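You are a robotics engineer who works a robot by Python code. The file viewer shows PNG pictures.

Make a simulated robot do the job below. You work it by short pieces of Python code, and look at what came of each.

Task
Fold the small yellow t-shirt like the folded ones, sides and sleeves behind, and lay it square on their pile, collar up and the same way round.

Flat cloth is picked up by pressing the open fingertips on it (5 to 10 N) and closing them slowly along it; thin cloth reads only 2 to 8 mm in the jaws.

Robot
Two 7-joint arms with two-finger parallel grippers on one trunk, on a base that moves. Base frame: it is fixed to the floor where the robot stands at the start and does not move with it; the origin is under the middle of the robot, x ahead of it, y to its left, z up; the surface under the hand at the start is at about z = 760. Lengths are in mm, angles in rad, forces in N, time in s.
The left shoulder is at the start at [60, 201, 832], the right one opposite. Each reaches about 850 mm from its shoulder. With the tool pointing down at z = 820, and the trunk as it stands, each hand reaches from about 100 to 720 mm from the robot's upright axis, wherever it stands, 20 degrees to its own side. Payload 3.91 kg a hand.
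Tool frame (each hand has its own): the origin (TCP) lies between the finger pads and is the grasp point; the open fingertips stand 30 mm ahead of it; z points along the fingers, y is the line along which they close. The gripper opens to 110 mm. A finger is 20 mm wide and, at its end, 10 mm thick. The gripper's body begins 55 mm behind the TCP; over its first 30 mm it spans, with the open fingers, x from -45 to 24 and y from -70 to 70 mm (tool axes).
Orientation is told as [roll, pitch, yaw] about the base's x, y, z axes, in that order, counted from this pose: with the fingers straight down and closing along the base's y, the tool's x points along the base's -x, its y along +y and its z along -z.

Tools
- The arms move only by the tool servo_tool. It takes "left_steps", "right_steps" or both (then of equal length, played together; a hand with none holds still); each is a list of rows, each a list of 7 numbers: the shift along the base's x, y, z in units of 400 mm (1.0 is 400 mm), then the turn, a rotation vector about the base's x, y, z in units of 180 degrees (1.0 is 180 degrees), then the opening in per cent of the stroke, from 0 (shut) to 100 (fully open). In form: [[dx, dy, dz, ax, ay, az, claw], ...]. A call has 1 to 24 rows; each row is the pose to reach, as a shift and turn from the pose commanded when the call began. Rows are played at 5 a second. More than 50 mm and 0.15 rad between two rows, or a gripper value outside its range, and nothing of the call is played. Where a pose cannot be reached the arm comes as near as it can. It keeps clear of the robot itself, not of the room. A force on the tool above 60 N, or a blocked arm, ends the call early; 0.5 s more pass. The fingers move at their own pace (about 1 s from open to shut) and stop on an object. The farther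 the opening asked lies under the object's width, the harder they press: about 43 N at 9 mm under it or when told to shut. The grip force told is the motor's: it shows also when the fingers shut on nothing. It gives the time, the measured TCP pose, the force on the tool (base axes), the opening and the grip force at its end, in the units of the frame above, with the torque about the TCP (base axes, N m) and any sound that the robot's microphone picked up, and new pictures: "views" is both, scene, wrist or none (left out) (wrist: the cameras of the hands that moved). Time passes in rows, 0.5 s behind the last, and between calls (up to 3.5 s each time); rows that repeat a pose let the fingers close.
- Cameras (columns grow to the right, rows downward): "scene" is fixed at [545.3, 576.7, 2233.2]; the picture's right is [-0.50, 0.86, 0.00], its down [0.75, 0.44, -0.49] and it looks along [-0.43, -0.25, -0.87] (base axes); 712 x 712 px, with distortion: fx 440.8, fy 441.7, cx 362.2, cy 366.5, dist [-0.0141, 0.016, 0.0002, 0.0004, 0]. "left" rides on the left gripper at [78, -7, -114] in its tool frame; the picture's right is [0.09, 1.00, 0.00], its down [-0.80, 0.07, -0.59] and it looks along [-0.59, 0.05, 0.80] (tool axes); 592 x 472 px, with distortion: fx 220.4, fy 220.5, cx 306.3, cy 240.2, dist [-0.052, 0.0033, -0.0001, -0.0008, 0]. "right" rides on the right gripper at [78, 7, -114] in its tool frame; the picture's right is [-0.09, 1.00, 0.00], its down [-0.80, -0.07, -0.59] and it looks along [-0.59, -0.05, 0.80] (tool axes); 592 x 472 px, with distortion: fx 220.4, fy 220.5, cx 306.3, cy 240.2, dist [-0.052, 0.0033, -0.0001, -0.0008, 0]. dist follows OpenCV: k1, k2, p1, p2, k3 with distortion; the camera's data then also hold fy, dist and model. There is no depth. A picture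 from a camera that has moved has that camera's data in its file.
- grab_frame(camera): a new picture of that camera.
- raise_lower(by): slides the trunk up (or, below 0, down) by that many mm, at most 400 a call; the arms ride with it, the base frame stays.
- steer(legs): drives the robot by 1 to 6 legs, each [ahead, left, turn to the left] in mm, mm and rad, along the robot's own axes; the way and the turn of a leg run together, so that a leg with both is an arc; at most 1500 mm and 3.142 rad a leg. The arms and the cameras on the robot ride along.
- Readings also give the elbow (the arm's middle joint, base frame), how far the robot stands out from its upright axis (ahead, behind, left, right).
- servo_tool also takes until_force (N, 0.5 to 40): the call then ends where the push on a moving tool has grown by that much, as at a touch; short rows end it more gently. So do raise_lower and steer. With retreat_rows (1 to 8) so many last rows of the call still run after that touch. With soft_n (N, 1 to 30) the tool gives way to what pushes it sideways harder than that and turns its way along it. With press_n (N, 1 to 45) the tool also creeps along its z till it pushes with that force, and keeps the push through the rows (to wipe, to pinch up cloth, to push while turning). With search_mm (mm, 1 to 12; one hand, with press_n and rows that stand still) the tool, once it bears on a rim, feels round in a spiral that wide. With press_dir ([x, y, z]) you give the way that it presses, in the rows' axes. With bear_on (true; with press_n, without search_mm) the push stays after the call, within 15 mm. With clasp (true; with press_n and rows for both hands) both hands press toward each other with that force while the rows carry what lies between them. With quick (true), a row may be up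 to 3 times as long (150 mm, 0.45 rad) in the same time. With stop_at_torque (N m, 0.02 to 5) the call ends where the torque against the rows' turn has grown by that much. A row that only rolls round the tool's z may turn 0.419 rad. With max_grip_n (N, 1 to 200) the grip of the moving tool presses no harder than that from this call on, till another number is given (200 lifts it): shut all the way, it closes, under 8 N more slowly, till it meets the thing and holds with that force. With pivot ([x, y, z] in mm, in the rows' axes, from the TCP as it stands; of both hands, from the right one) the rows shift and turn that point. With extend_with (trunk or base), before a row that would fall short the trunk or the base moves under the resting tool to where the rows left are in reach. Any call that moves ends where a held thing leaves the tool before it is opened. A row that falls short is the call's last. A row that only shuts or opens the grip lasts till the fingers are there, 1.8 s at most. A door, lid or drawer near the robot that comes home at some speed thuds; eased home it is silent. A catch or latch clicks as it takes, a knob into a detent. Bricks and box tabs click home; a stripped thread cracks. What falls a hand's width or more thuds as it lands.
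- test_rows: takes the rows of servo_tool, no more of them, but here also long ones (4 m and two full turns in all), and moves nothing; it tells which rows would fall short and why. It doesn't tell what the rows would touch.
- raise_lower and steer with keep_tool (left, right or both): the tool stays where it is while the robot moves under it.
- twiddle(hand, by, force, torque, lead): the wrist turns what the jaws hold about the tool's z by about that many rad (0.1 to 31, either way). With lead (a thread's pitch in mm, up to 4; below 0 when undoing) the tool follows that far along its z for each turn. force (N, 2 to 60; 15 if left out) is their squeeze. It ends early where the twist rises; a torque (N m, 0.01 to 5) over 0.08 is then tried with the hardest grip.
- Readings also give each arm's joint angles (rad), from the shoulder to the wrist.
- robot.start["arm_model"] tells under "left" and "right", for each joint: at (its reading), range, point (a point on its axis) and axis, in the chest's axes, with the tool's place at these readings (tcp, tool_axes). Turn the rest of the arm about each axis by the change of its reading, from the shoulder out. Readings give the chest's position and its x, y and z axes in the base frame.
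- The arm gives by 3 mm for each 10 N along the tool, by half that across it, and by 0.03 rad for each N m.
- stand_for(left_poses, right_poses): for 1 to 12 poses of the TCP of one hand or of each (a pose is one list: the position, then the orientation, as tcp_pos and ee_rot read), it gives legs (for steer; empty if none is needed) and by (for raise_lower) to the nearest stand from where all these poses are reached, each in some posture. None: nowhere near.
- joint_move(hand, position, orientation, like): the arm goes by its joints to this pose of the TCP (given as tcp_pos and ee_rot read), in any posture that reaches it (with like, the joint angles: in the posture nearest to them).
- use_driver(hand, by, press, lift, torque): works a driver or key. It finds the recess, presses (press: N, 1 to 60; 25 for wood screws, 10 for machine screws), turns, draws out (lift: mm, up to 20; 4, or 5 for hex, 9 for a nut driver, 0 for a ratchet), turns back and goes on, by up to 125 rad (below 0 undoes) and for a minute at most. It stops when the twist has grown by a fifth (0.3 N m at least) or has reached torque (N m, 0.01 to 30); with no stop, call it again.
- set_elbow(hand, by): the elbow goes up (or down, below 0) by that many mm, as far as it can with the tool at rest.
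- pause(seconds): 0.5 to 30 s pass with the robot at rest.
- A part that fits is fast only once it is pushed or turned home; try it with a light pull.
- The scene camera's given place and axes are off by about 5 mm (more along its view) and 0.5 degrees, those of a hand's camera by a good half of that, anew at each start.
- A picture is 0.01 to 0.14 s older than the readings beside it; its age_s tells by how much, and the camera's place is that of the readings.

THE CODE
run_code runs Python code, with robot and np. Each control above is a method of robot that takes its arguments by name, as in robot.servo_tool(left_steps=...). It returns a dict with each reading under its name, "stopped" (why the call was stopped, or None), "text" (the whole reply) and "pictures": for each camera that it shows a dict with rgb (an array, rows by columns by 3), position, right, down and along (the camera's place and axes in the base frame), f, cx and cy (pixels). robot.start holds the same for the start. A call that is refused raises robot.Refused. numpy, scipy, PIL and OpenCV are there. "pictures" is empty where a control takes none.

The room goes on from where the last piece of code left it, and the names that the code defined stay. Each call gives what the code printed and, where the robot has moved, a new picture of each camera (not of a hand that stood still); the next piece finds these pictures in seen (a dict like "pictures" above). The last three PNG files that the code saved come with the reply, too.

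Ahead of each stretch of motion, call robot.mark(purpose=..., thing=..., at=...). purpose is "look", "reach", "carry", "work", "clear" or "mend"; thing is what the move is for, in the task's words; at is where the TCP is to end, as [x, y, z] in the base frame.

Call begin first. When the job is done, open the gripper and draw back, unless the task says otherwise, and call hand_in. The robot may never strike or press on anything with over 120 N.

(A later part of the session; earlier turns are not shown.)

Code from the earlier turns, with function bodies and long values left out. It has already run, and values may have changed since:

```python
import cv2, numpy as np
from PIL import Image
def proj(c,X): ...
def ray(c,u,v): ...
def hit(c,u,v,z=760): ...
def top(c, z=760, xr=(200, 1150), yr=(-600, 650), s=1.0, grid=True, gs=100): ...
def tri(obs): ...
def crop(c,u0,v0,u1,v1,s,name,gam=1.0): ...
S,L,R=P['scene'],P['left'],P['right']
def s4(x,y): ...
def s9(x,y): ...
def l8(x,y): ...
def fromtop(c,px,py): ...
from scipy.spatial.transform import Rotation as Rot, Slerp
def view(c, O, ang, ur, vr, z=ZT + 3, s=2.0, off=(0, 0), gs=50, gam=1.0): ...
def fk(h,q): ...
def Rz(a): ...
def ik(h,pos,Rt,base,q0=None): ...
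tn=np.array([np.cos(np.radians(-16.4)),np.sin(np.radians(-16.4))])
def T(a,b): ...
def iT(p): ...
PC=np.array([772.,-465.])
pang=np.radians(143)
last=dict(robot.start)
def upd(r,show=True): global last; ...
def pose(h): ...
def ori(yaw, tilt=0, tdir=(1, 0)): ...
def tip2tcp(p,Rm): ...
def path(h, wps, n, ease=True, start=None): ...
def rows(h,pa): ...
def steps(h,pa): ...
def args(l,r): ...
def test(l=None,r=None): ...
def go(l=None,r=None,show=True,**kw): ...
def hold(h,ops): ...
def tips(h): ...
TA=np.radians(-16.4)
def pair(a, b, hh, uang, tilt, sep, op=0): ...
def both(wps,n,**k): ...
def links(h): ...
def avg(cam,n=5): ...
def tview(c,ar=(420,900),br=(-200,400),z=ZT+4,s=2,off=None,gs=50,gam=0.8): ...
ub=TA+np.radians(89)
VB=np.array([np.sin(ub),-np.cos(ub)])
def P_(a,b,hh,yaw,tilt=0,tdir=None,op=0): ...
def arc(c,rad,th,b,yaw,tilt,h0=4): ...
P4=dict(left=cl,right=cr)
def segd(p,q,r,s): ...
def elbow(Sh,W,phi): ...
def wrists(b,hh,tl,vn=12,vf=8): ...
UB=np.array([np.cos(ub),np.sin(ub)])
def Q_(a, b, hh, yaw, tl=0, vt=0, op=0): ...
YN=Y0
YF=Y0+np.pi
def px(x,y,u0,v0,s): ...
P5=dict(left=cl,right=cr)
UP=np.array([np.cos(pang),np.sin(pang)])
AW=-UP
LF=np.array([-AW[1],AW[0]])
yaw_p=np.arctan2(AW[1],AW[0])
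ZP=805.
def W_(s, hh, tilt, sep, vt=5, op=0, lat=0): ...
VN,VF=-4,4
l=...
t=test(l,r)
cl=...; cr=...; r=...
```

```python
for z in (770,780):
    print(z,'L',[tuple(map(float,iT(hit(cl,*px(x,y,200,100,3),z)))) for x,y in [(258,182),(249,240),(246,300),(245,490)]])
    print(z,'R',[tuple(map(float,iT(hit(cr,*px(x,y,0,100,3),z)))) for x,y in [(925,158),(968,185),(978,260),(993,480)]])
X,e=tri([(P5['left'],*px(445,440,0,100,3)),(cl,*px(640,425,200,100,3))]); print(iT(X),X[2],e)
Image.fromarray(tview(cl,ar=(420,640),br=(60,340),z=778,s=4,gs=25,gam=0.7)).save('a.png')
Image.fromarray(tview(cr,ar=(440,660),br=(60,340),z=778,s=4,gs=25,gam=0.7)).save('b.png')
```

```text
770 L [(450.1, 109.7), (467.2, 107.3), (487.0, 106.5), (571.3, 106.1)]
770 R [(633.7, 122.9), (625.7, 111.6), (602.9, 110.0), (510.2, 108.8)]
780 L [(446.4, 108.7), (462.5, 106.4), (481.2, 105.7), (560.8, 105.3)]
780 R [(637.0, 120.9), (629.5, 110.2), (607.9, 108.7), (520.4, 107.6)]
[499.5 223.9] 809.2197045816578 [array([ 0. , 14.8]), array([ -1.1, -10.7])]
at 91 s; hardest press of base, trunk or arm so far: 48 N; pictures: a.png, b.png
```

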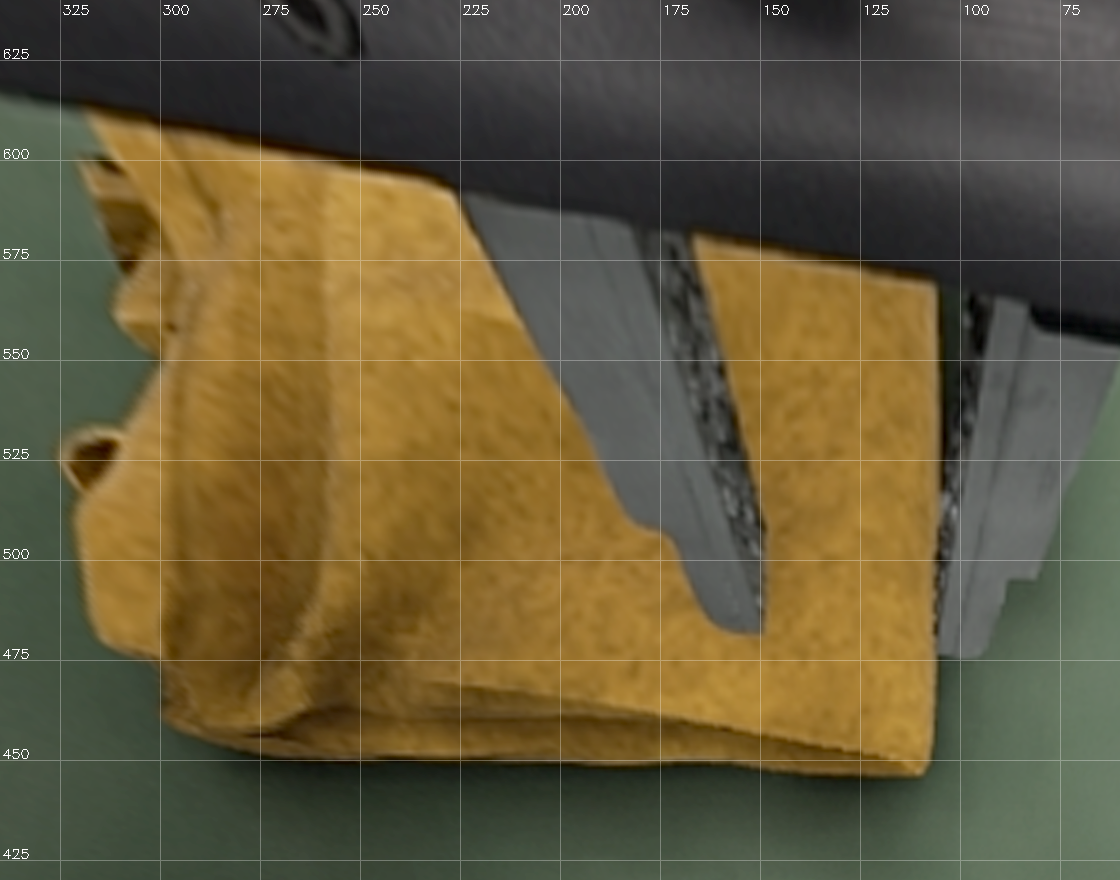

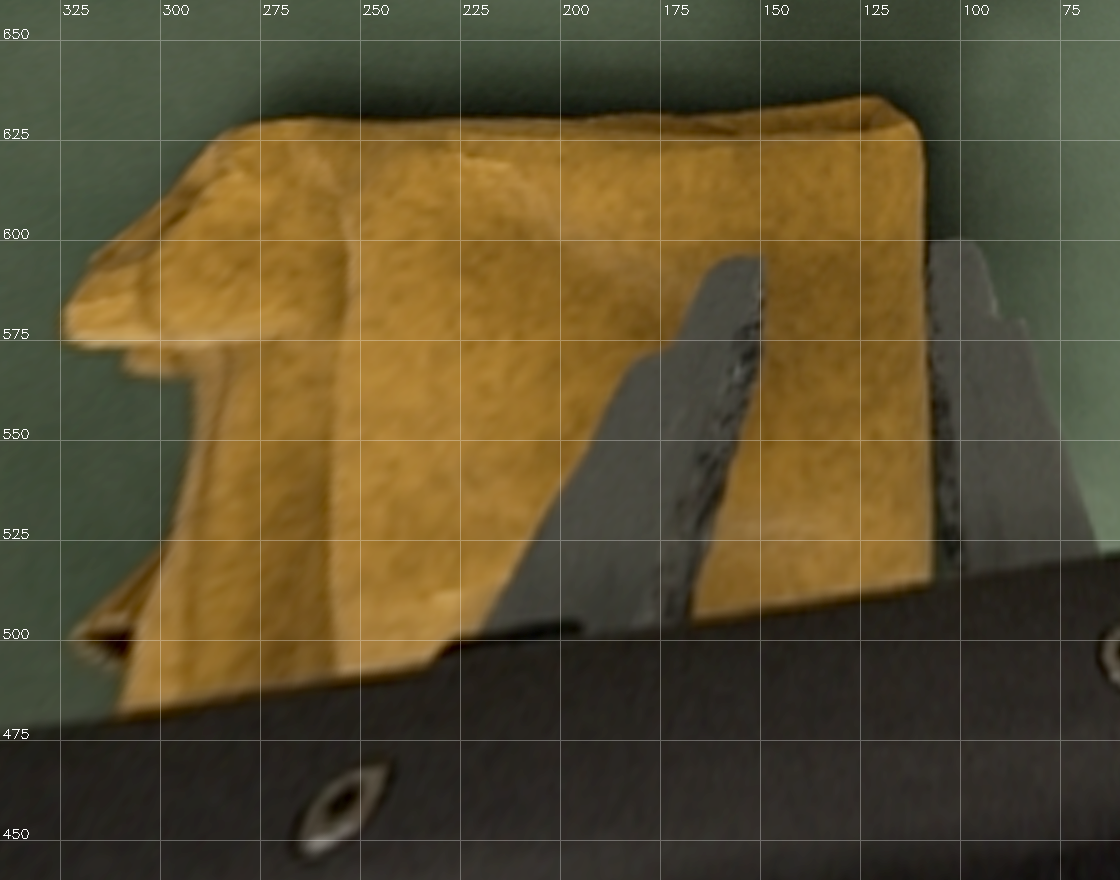

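```python
l=path('left',[(0.6,*Q_(471,118,22,YN,-6,VN,29)),(1,*Q_(471,118.5,7,YN,-6,VN,29))],5); r=path('right',[(0.6,*Q_(608,120,22,YF,-6,VF,29)),(1,*Q_(608,120.5,7,YF,-6,VF,29))],5)
t=test(l,r)
if 'every row' in t['text']:
    go(l,r,until_force=4,show=False)
    go(hold('left',[29]*4),hold('right',[29]*4),press_n=7)
    ops=[25,21,17,13,9,0,0]
    def shut(h):
        p,R_=pose(h); return [(p+np.r_[UB,0]*(29-max(o,7))*0.55,R_,o) for o in ops]
    robot.mark(purpose='reach',thing='small yellow t-shirt',at=[float(x) for x in shut('left')[-1][0]])
    r=go(shut('left'),shut('right'),press_n=7,views='wrist')
    cl,cr=avg('left'),avg('right')
    Image.fromarray(tview(avg('scene'),ar=(400,750),z=775)).save('a.png')
    crop(cl,220,120,480,280,5,'b.png',0.6)
    crop(cr,140,120,400,280,5,'c.png',0.6)
```

```text
[(np.float64(11.4), 0.026), (np.float64(11.5), 0.026)]
every row is in reach
t 95.1 stopped None
left [482.6, -21.3, 795.3] [469.  115.8] rot [0.105, -0.072, -0.309] F [-0.3, -0.3, 5.8] w 30.9 g 0.3 q [-1.314, 1.012, -0.702, 2.101, 0.456, 0.504, 0.335]
right [617.9, -59.2, 795.8] [609.5 117.7] rot [-0.108, -0.066, 2.845] F [-0.5, -1.4, 7.0] w 30.9 g 0.1 q [-0.145, 0.97, 0.358, 1.649, -0.686, 0.843, -2.203]
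t 97.2 stopped None
left [486.8, -11.7, 797.6] [470.3 126.2] rot [0.101, -0.082, -0.309] F [2.7, -3.3, 7.0] w 6.6 g 26.9 q [-1.302, 0.988, -0.71, 2.133, 0.447, 0.476, 0.316]
right [620.8, -49.3, 797.2] [609.5 128. ] rot [-0.108, -0.07, 2.848] F [-1.6, -2.7, 7.3] w 6.6 g 27.5 q [-0.164, 0.984, 0.363, 1.628, -0.682, 0.857, -2.192]
at 98 s; hardest press of base, trunk or arm so far: 48 N; pictures: scene, right, left, a.png, b.png, c.png
```

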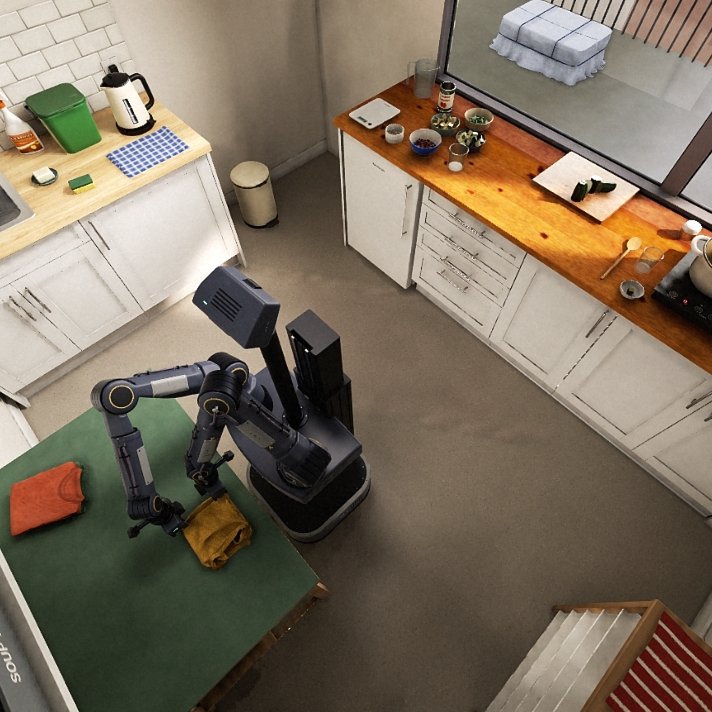

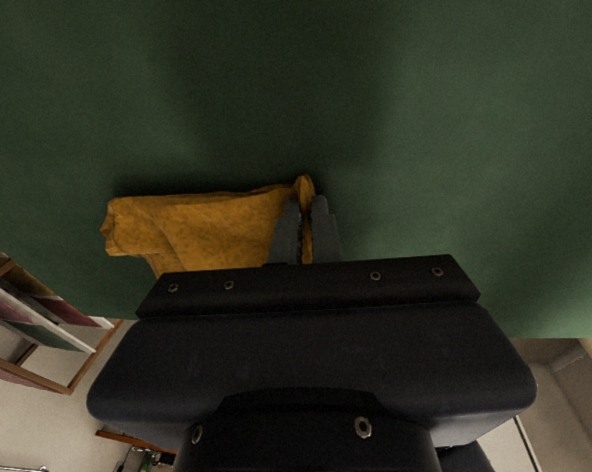

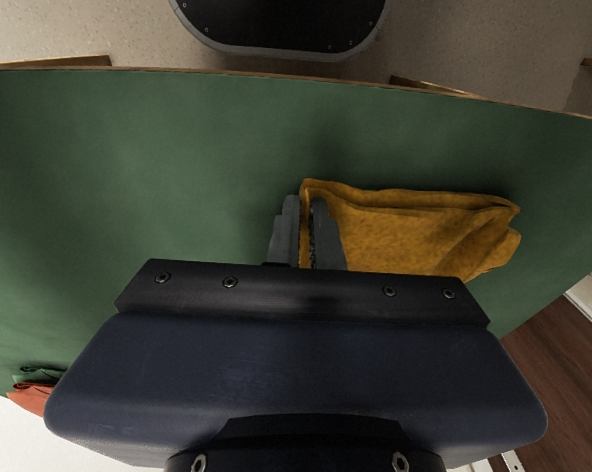

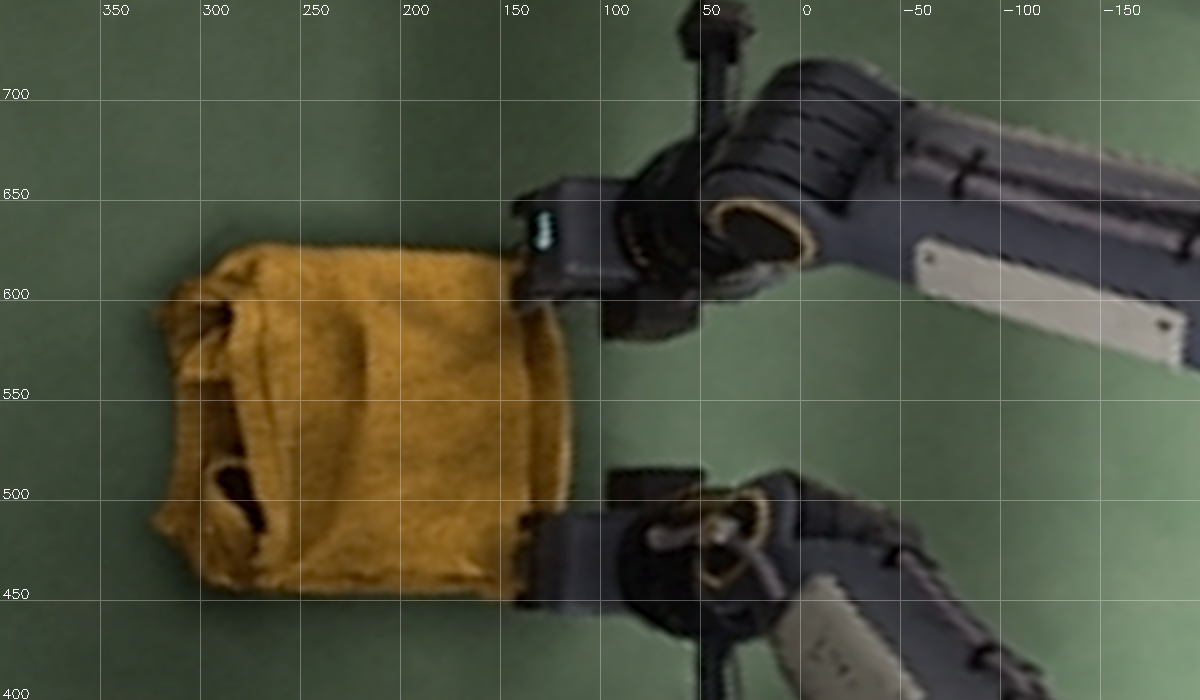

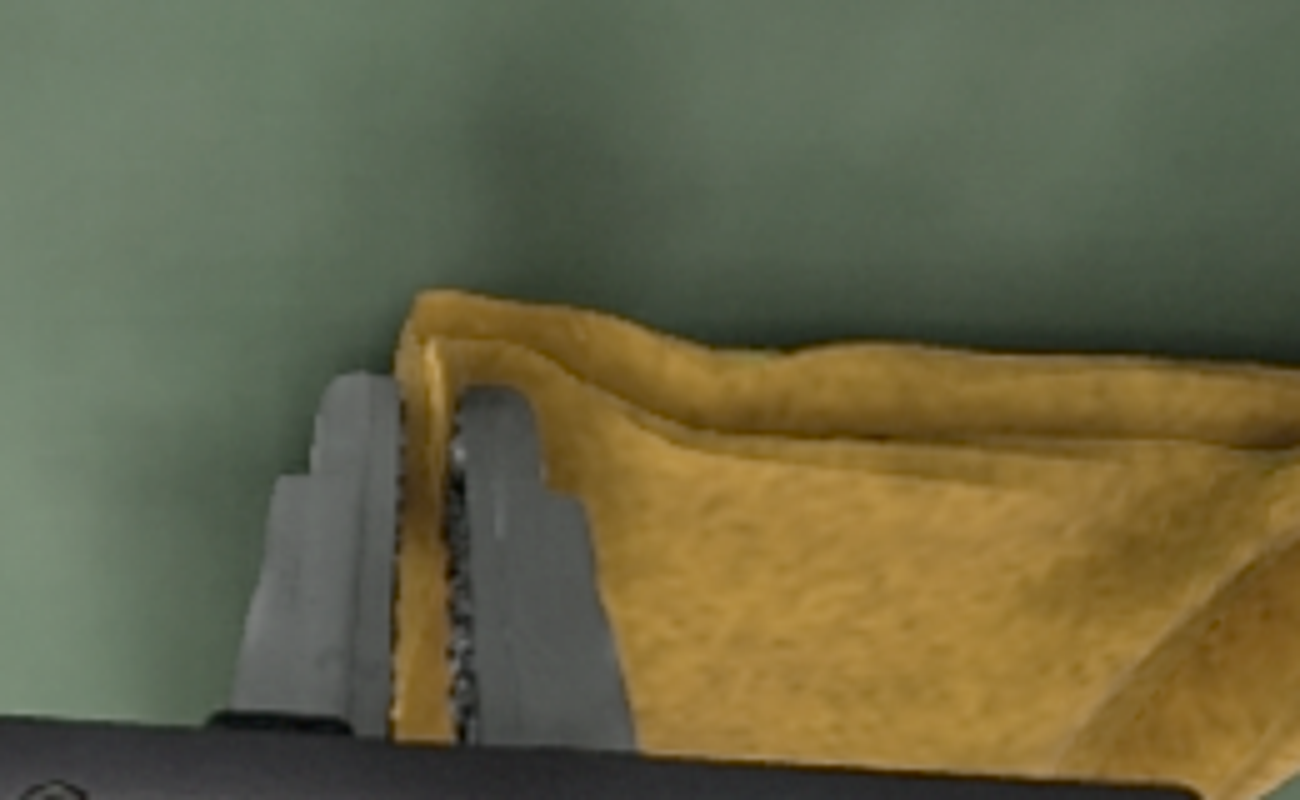

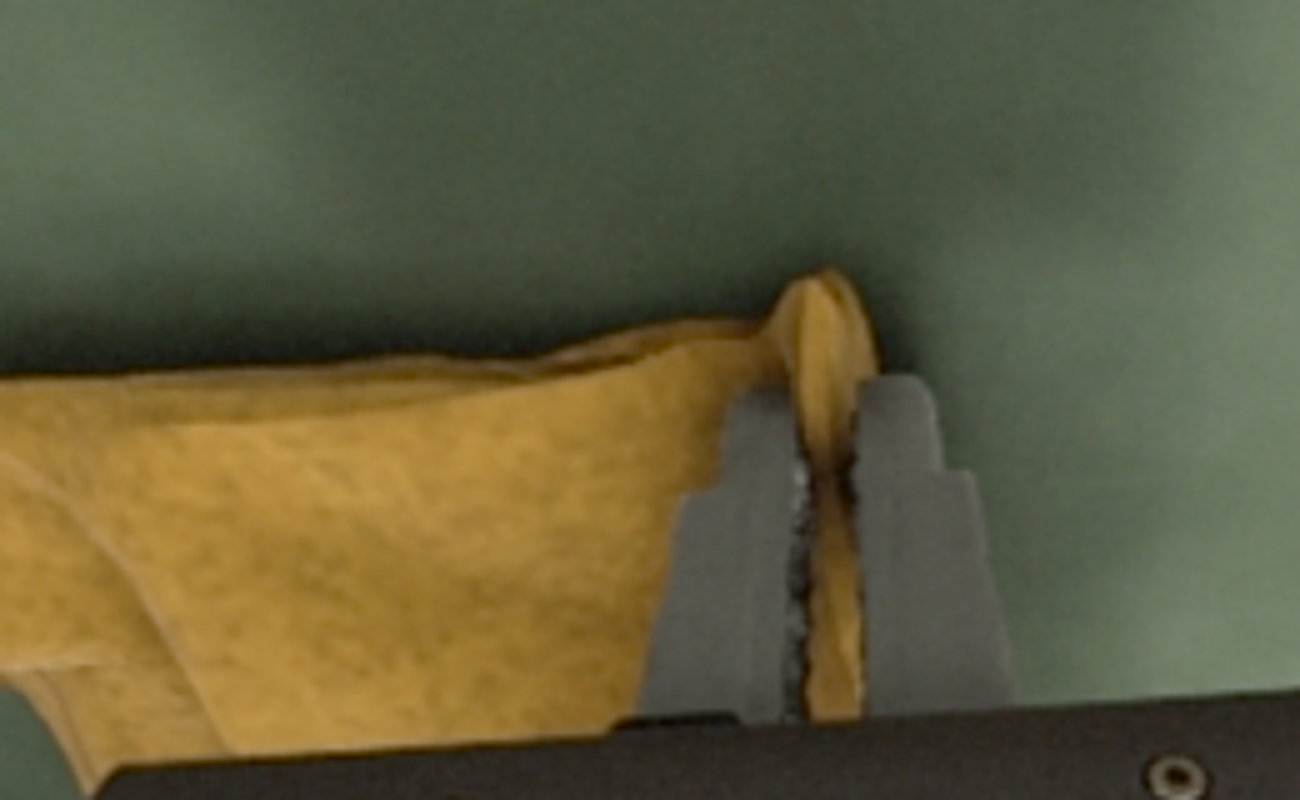

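```python
sep=float(np.linalg.norm(tips('left')-tips('right'))); print(sep,iT(tips('left')),iT(tips('right')))
def G_(m,z,fang,tilt,vt=4,op=0,s_=None):
    F=np.array([np.cos(fang),np.sin(fang)]); Lf=np.array([-F[1],F[0]]); out=[]; s_=sep if s_ is None else s_
    for sg in (1,-1):
        Rm=Rot.from_rotvec(np.radians(tilt)*np.cross([0,0,-1.],np.r_[F,0])).as_matrix()@ori(fang-sg*np.pi/2,vt,-sg*Lf)
        out.append((tip2tcp(np.r_[np.asarray(m)+sg*s_/2*Lf,z],Rm),Rm,op))
    return out
B1=(*T(312,-115),TA+np.radians(-11),280)
def clear(h,q,base):
    a,b,pts=fk(h,q); Rb=Rz(base[2]); P=[np.array([base[0],base[1],832+base[3]])+Rb@p for p in (pts[1],pts[3],pts[5])]
    t=np.linspace(0,1,20)[:,None]; X=np.r_[P[0]+(P[1]-P[0])*t,P[1]+(P[2]-P[1])*t]
    return round(float(np.hypot(np.maximum(760-X[:,:2]@tn,0),np.maximum(1370-X[:,2],0)).min()))
for i,h in enumerate(('left','right')):
    q=np.array([0,1,0.2,1,-0.5,1,-1.3]); out=[]
    for s,hh,tl in ((-130,230,14),(-75,180,12),(0,105,8),(85,24,4),(115,28,14)):
        w=G_(PC+s*AW,ZP+hh,yaw_p,tl)[i]; q,e=ik(h,w[0],w[1],B1,q); out.append((round(e),round(float(q[3]),2),clear(h,q,B1)))
    print(h,out)
robot.mark(purpose='carry',thing='small yellow t-shirt',at=[float(x) for x in G_(PC+85*AW,ZP+24,yaw_p,4)[0][0]])
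r=upd(robot.raise_lower(by=110))
bx,by,bh=last['robot x, y, heading']; B0=(last['chest position'][0],last['chest position'][1],TA)
rel=Rz(-B1[2])[:2,:2]@(PC-130*AW-np.array(B1[:2])); mc=np.array(B0[:2])+Rz(B0[2])[:2,:2]@rel; fc=yaw_p-B1[2]+B0[2]
print(rel,iT(mc),np.degrees(fc-TA))
m0=(tips('left')+tips('right'))[:2]/2
l,r=both([(0.22,G_(m0+18*UB+8*VB,975,ub-0.05,7)),(0.36,G_(m0+20*UB+22*VB,1015,ub-0.3,8)),(1,G_(mc,1035,fc,14))],22)
t=test(l,r)
```

```text
134.60508944080902 [472.8 129.2] [607.4 131.2]
left [(0, 1.88, 103), (0, 1.7, 95), (0, 1.34, 99), (0, 0.69, 194), (0, 0.78, 183)]
right [(0, 1.9, 142), (0, 1.77, 142), (0, 1.47, 147), (0, 0.95, 194), (0, 1.01, 186)]
t 99.5 stopped None
left [486.5, -9.5, 904.1] [469.4 128.2] rot [0.105, -0.075, -0.309] F [1.2, -0.1, -0.1] w 6.5 g 27.7 q [-1.292, 0.995, -0.702, 2.133, 0.443, 0.473, 0.316]
right [621.9, -48.2, 904.4] [610.2 129.3] rot [-0.108, -0.07, 2.85] F [-0.7, 0.3, -0.4] w 6.5 g 27.4 q [-0.169, 0.991, 0.358, 1.627, -0.681, 0.85, -2.194]
[442.99617673  17.47473638] [603.3 134.4] -9.59999999999999
[(np.float64(20.3), 0.124), (np.float64(19.1), 0.124)]
every row is in reach
at 100 s; hardest press of base, trunk or arm so far: 48 N; pictures: scene, right, left
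```

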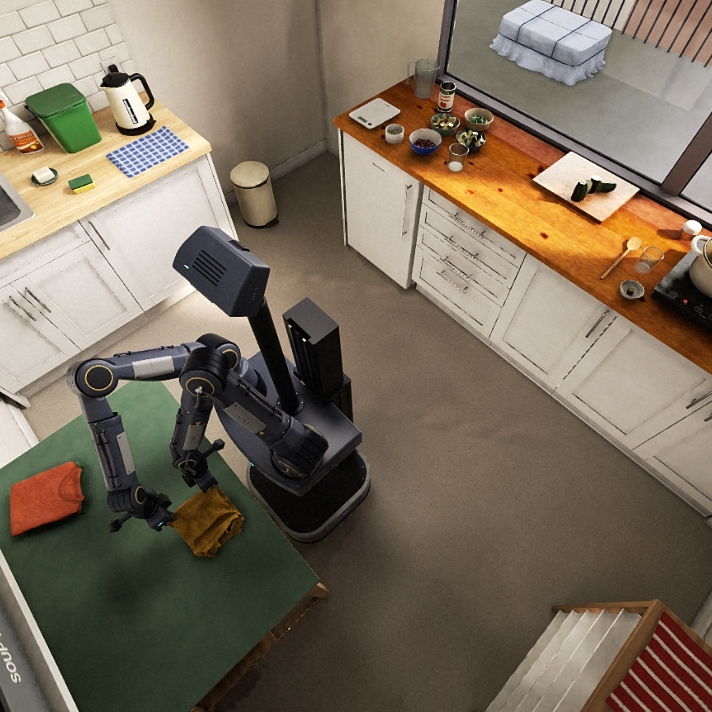

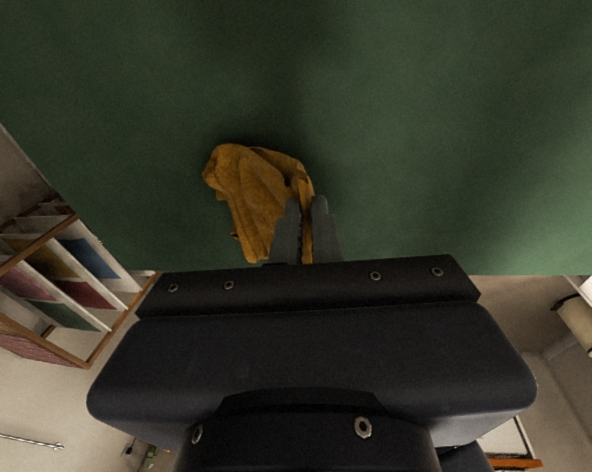

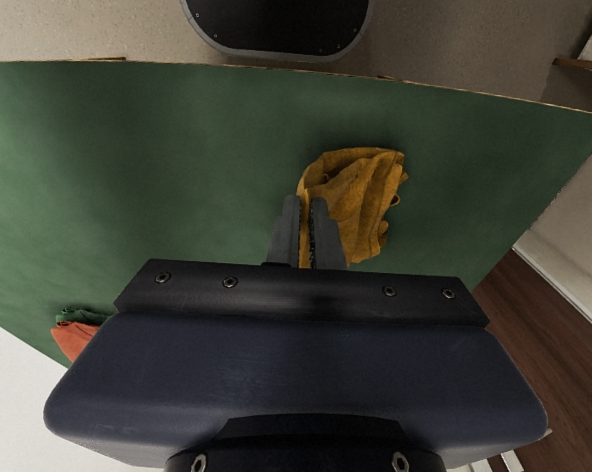

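```python
r=go(l,r,views='wrist')
cl,cr=avg('left'),avg('right'); Sn=avg('scene')
crop(cl,190,90,420,280,5,'a.png',0.6)
crop(cr,190,90,420,280,5,'b.png',0.6)
crop(Sn,60,430,260,600,6,'c.png',0.6)
for h in ('left','right'): print(h,[(tuple(map(float,iT(p))),round(p[2])) for p in links(h)[1:]])
```

```text
t 104.9 stopped None
left [639.9, 24.0, 1064.7] [607.1 203.7] rot [0.246, -0.065, -2.047] F [-0.4, -0.2, -0.3] w 5.3 g 43.3 q [-0.819, 0.442, -0.541, 1.878, -0.113, 0.738, -1.379]
right [579.3, -99.9, 1064.8] [583.9  67.7] rot [-0.237, -0.063, 1.134] F [0.7, 0.6, -0.4] w 6.1 g 25.1 q [-0.527, 0.428, 0.023, 1.899, -0.56, 0.846, -0.527]
left [((218.0, 319.1), 1111), ((247.5, 320.8), 1209), ((316.2, 324.9), 1435), ((393.6, 293.4), 1380), ((558.3, 226.6), 1265), ((574.4, 219.2), 1197), ((605.3, 204.8), 1066)]
right [((218.9, -83.7), 1111), ((255.2, -95.4), 1206), ((339.8, -122.6), 1425), ((401.4, -63.0), 1374), ((532.4, 63.9), 1265), ((549.4, 65.8), 1197), ((582.4, 69.5), 1066)]
at 110 s; hardest press of base, trunk or arm so far: 48 N; pictures: scene, right, left, a.png, b.png, c.png
```

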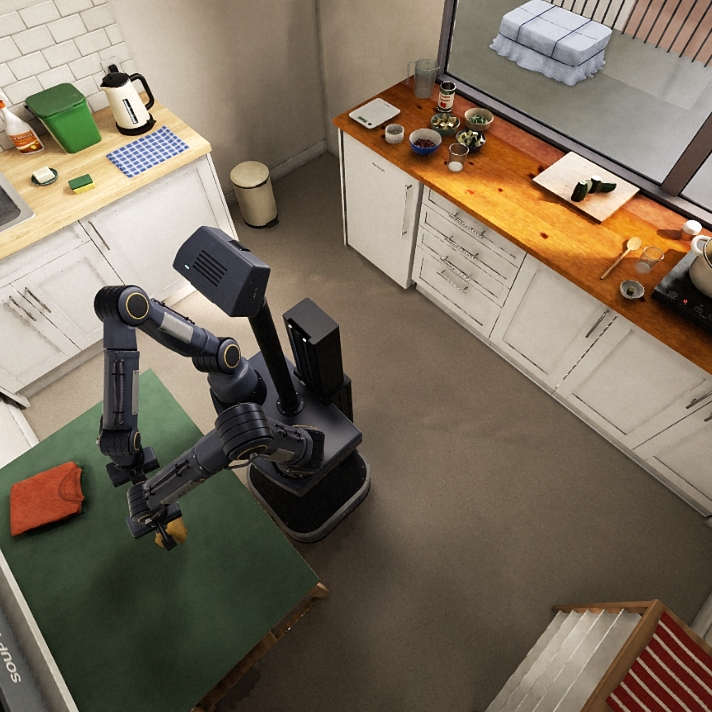

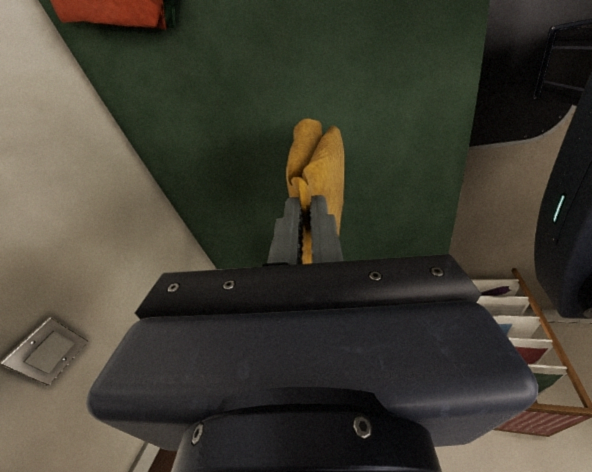

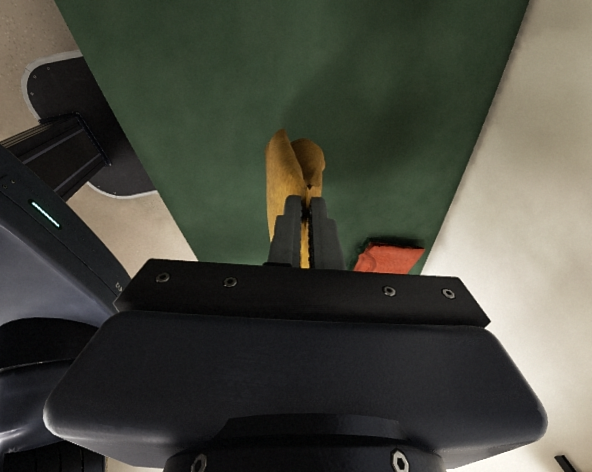

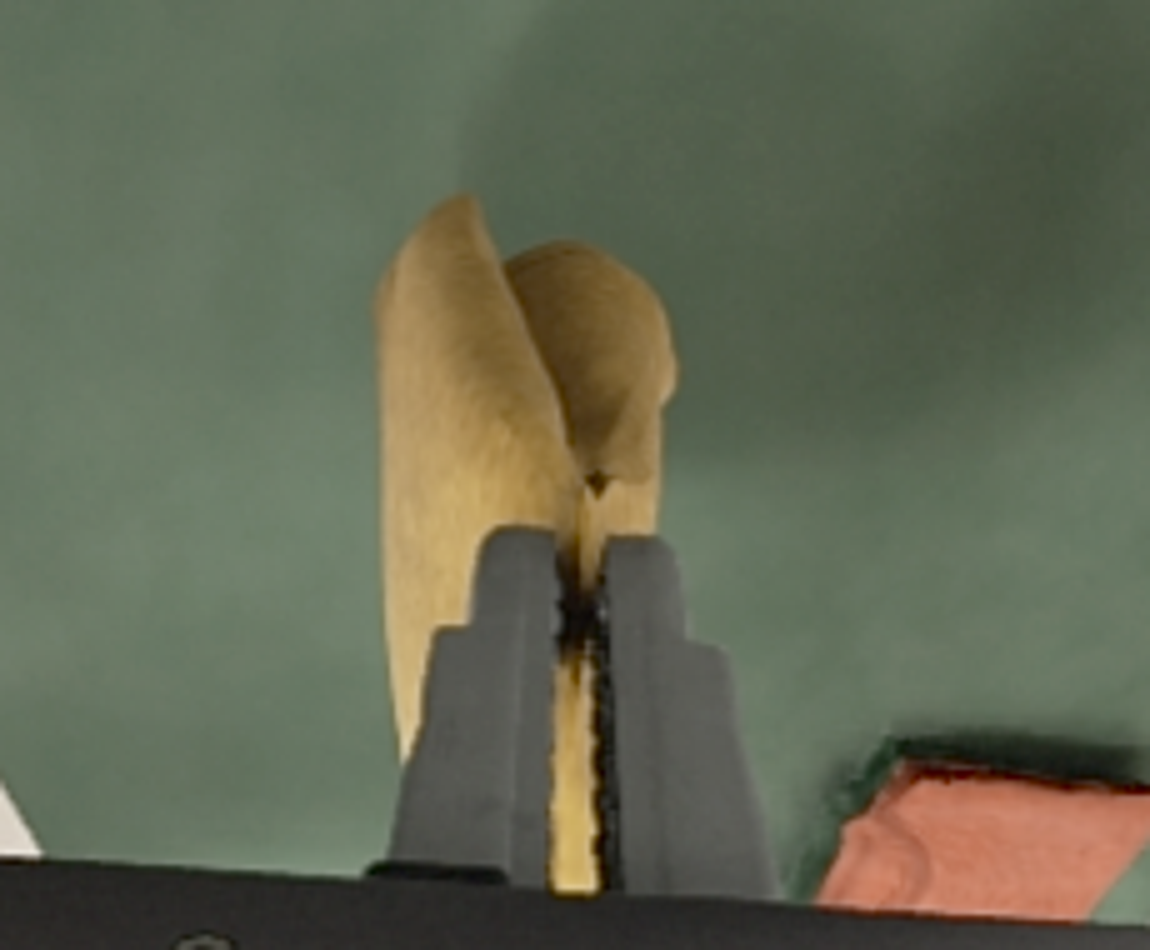

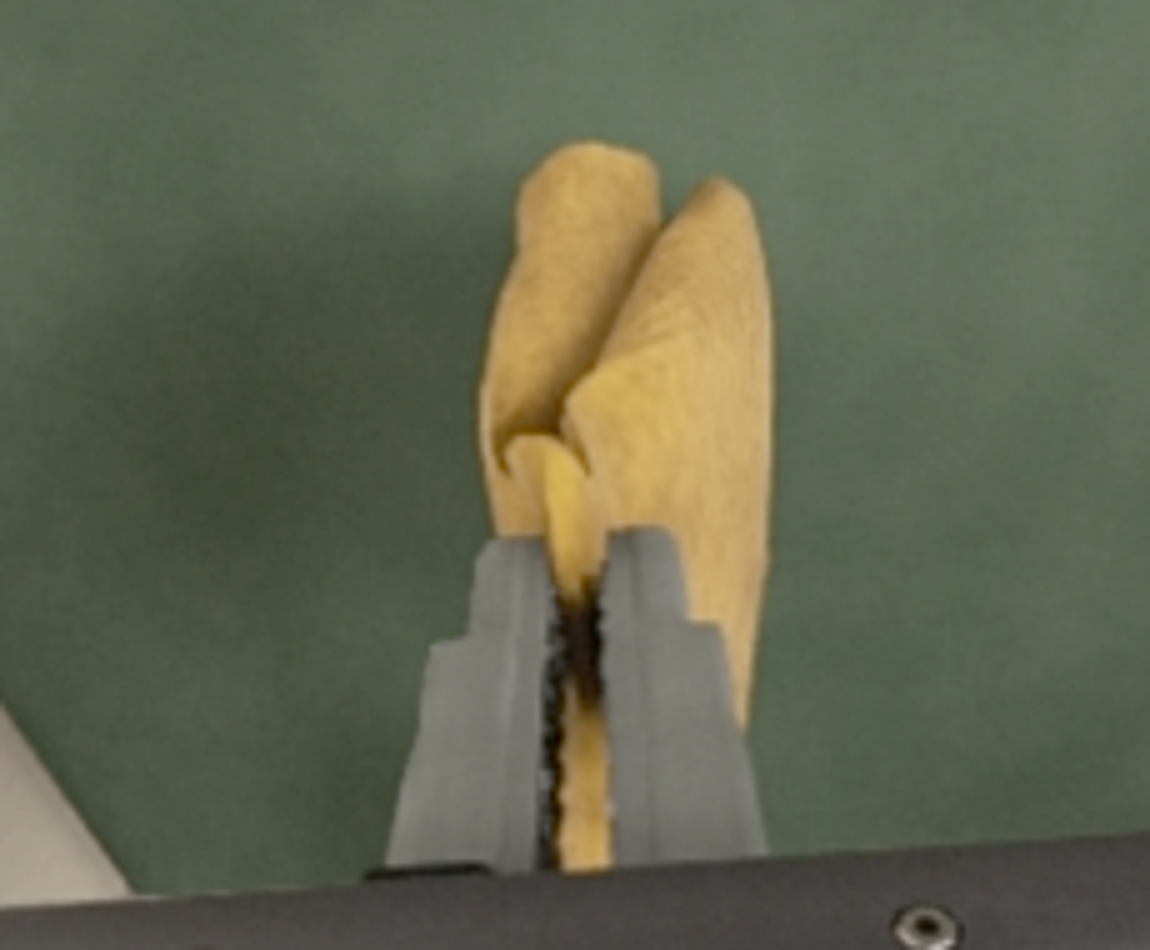

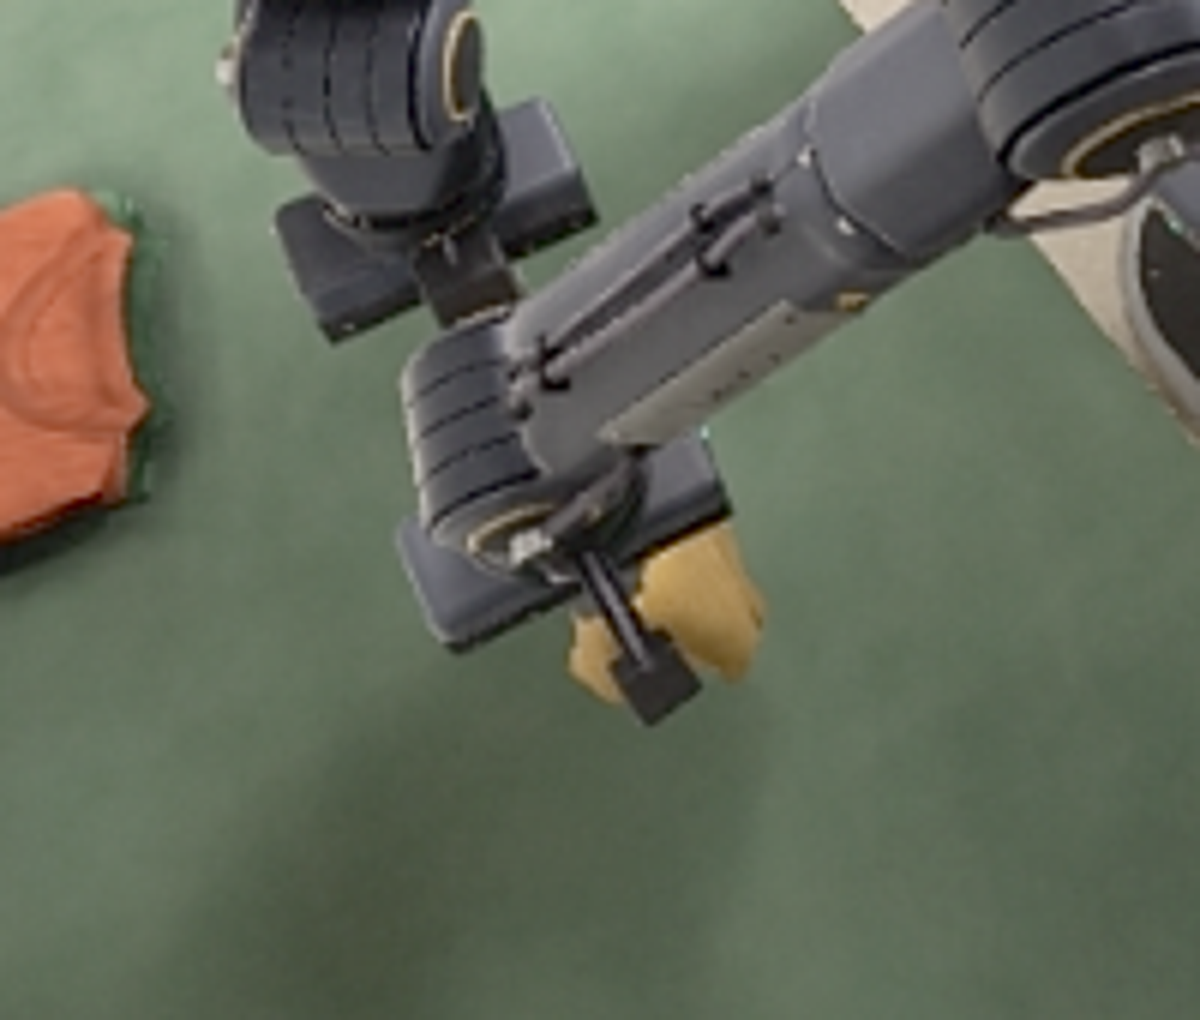

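```python
C=np.array(last['chest position'][:2]); th=np.radians(-11)
d=Rz(-TA)[:2,:2]@(np.array(B1[:2])-C)
Vm=np.array([[np.sin(th),-(1-np.cos(th))],[1-np.cos(th),np.sin(th)]])/th
leg=np.linalg.solve(Vm,d); print(d,leg)
robot.mark(purpose='carry',thing='small yellow t-shirt',at=[float(x) for x in G_(PC-130*AW,1035,yaw_p,14)[0][0]])
r=upd(robot.steer(legs=[[float(leg[0]),float(leg[1]),float(th)]]))
print(r['robot x, y, heading'],iT(np.array(r['chest position'])),r['chest position'])
for h in ('left','right'): print(h,[(tuple(map(float,iT(p))),round(p[2])) for p in links(h)[3:]])
```

```text
[ 152.05006069 -232.43860913] [ 173.89524751 -217.12846323]
t 112.0 stopped None
left [699.0, -326.0, 1064.3] [ 762.6 -115.4] rot [0.244, -0.065, -2.234] F [-0.6, -0.7, -0.2] w 5.2 g 43.2 q [-0.817, 0.443, -0.541, 1.876, -0.112, 0.738, -1.379]
right [615.9, -436.3, 1064.4] [ 714.  -244.7] rot [-0.241, -0.066, 0.943] F [0.7, 0.4, -0.5] w 6.1 g 25.0 q [-0.529, 0.428, 0.019, 1.901, -0.565, 0.84, -0.52]
[260.6, -194.9, -0.479] [ 306.5 -116.3] [261.2, -198.1, 1111.1]
left [((500.4, 56.8), 1435), ((570.4, 11.0), 1380), ((719.3, -86.1), 1264), ((733.6, -96.5), 1197), ((761.2, -116.7), 1066)]
right [((436.3, -386.4), 1425), ((508.3, -340.0), 1373), ((661.3, -241.4), 1264), ((678.7, -242.9), 1197), ((712.4, -245.8), 1066)]
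at 112 s; hardest press of base, trunk or arm so far: 48 N; pictures: scene, right, left
```

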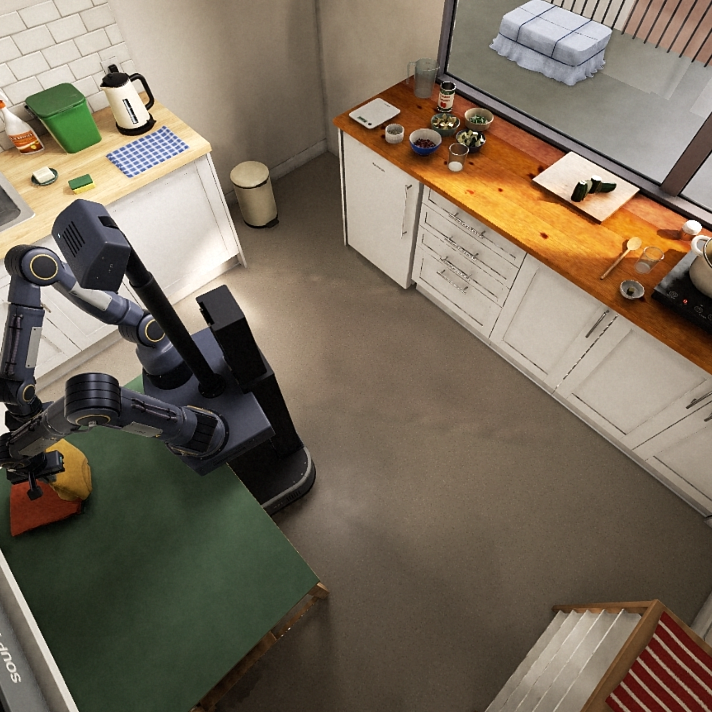

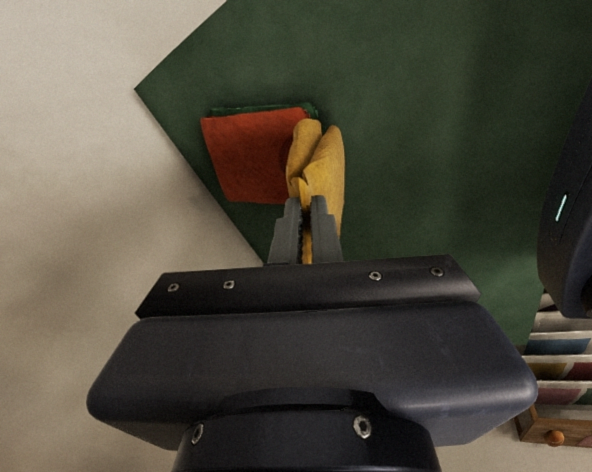

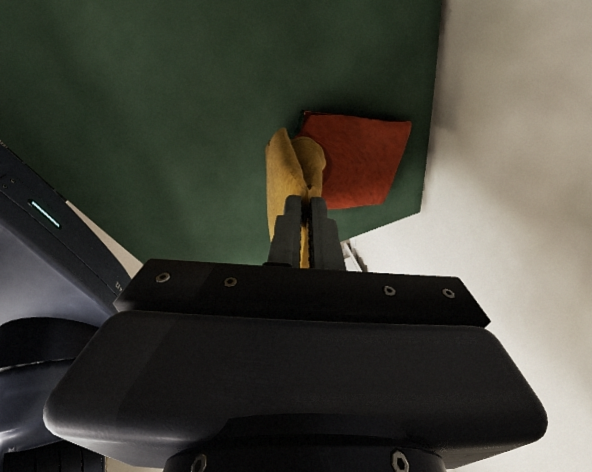

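```python
cl,cr=avg('left'),avg('right'); Sn=avg('scene'); P6=dict(left=cl,right=cr,scene=Sn)
def pview(c,z=805,s=3,sr=(-200,170),lr=(-150,150),gam=0.65):
    # right = -s (toward robot) ; up = ... view(): left=+u, up=+v ; u=AW, v=right of AW
    return view(c,PC,yaw_p,sr,lr,z=z,s=s,off=(8,-3) if c['f']>400 else (0,0),gs=25,gam=gam)
def iP(p): return np.round([(p[:2]-PC)@AW,(p[:2]-PC)@LF,p[2]],1)
Image.fromarray(pview(cl)).save('a.png'); Image.fromarray(pview(cr)).save('b.png')
crop(Sn,0,420,120,550,8,'c.png',0.6)
print(iP(tips('left')),iP(tips('right')))
for n,a,b in (('far left',(411,121),(221,201)),('far right',(383,205),(201,119))):
    X,e=tri([(cl,*a),(cr,*b)]); print(n,iP(X),e)
```

```text
[-134.7   65.1 1035.3] [-134.8  -69.  1035.3]
far left [131.   81.7 788.3] [array([4.4, 1.2]), array([ 3.6, -0.9])]
far right [114.  -89.4 797.7] [array([-0.6, -0.2]), array([-0.8,  0.2])]
at 114 s; hardest press of base, trunk or arm so far: 48 N; pictures: a.png, b.png, c.png
```

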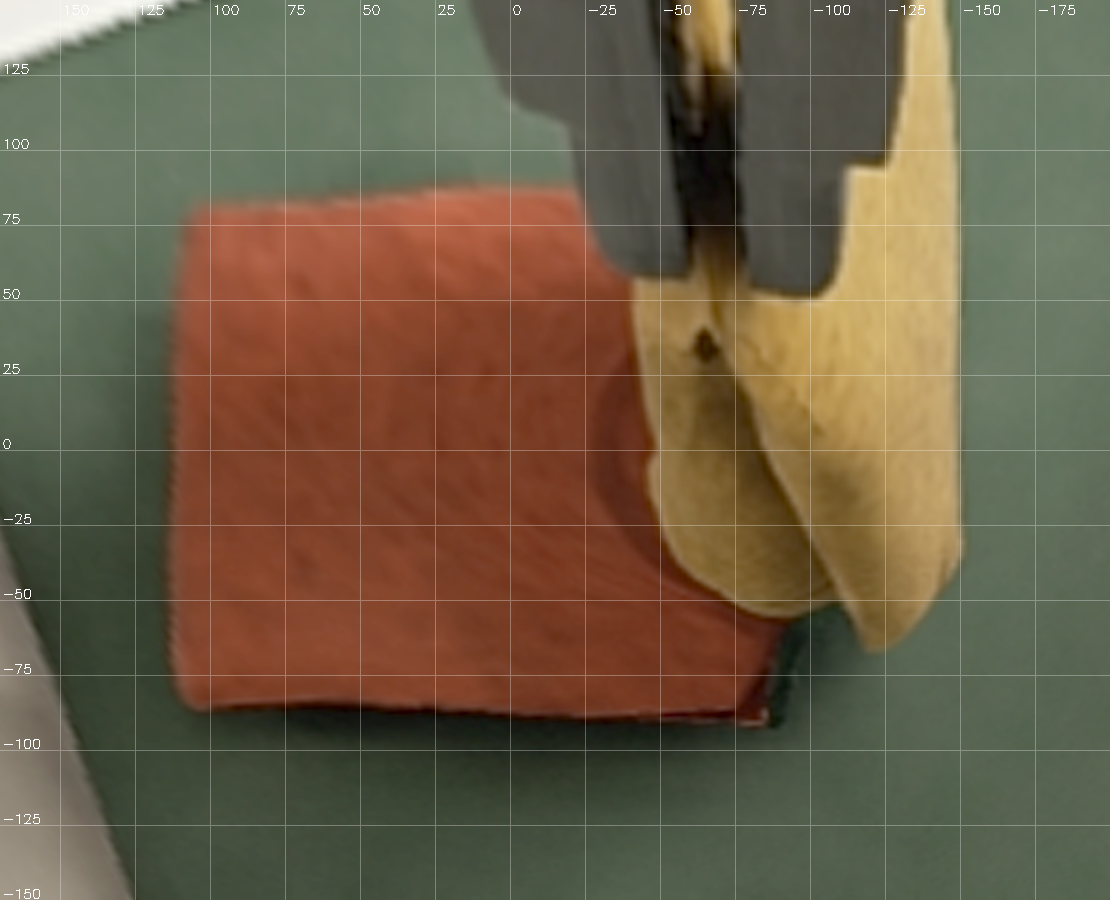

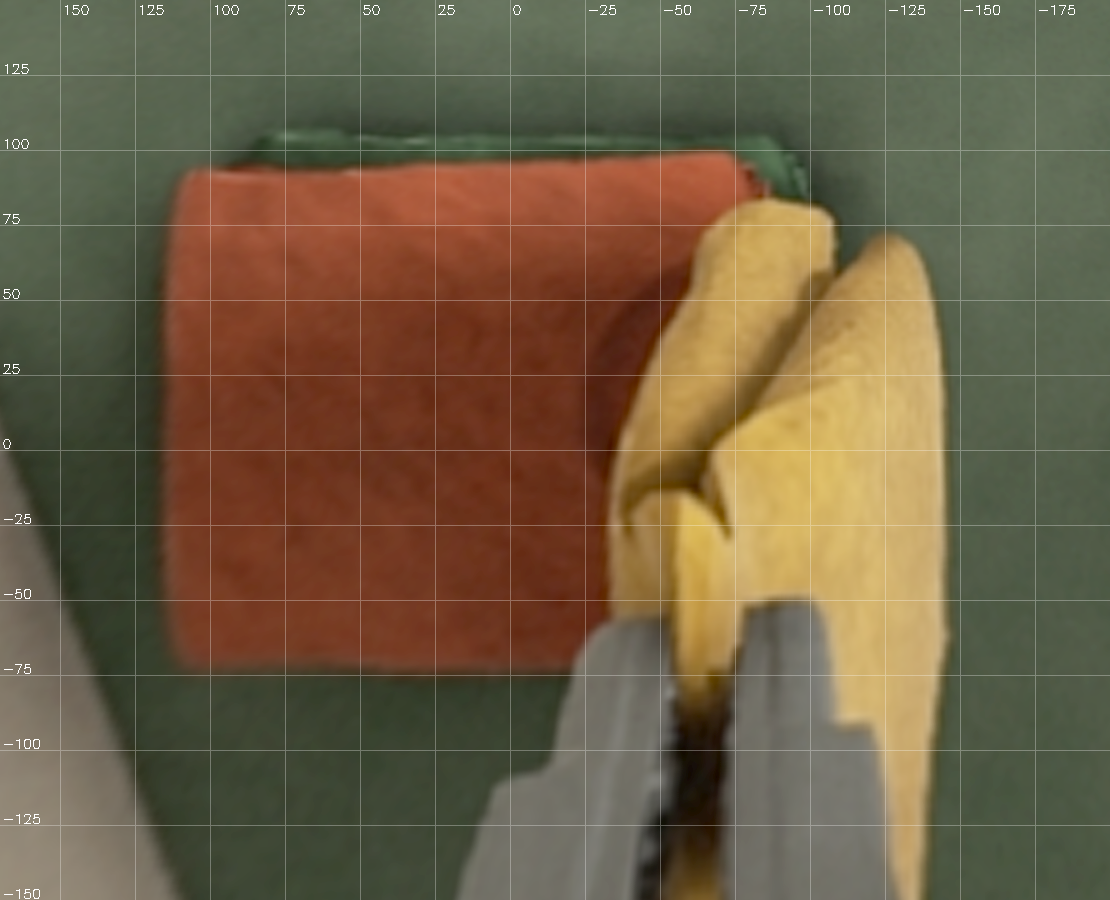

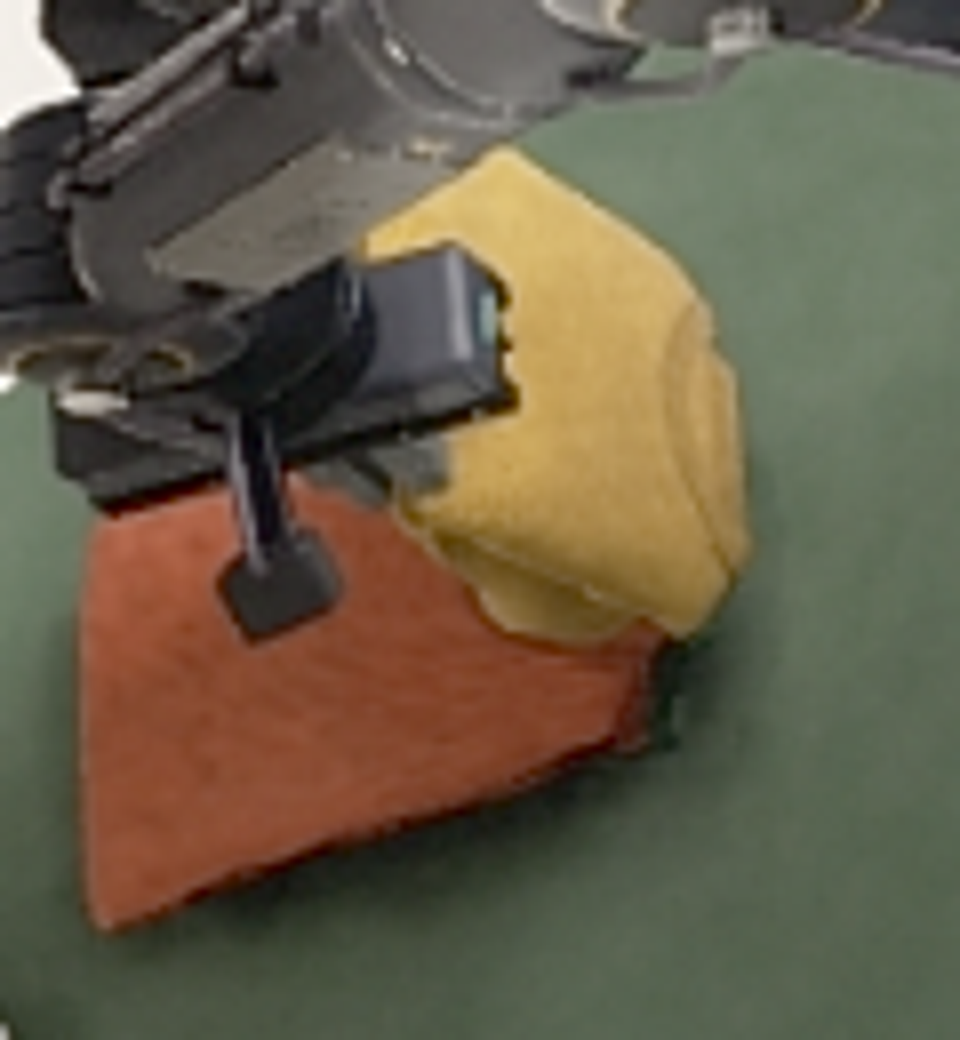

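```python
crop(cl,255,115,345,205,11,'a.png',0.55)
crop(cr,270,105,360,195,11,'b.png',0.55)
crop(Sn,40,450,105,510,16,'c.png',0.6)
for n,a,b in (('shoulder L',px(465,195,190,90,5),px(680,637,0,420,8)),('collar tip L',px(378,300,190,90,5),px(745,555,0,420,8)),('hem L',px(565,240,190,90,5),px(590,645,0,420,8)),('hem bulge',px(672,340,190,90,5),px(495,625,0,420,8))):
    S2=dict(Sn); S2['position']=Sn['position']+np.array([8,-3,0])
    X,e=tri([(cl,*a),(S2,*b)]); print(n,iP(X),e)
print(iP(cl['position']),iP(cr['position']),iP(Sn['position']))
```

```text
shoulder L [-123.4   72.2  839.5] [array([-0.5,  0.9]), array([-0.2,  0.4])]
collar tip L [-146.2   41.9  829.2] [array([ 0.2, -0.7]), array([ 0. , -0.4])]
hem L [-94.8  63.7 846.1] [array([-0. ,  0.1]), array([0., 0.])]
hem bulge [-47.1  25.9 817.2] [array([ 0.7, -1. ]), array([ 0.3, -0.6])]
[-175.7  153.6 1167.5] [-174.6 -155.8 1168. ] [-808.   695.5 2233.2]
at 114 s; hardest press of base, trunk or arm so far: 48 N; pictures: a.png, b.png, c.png
```

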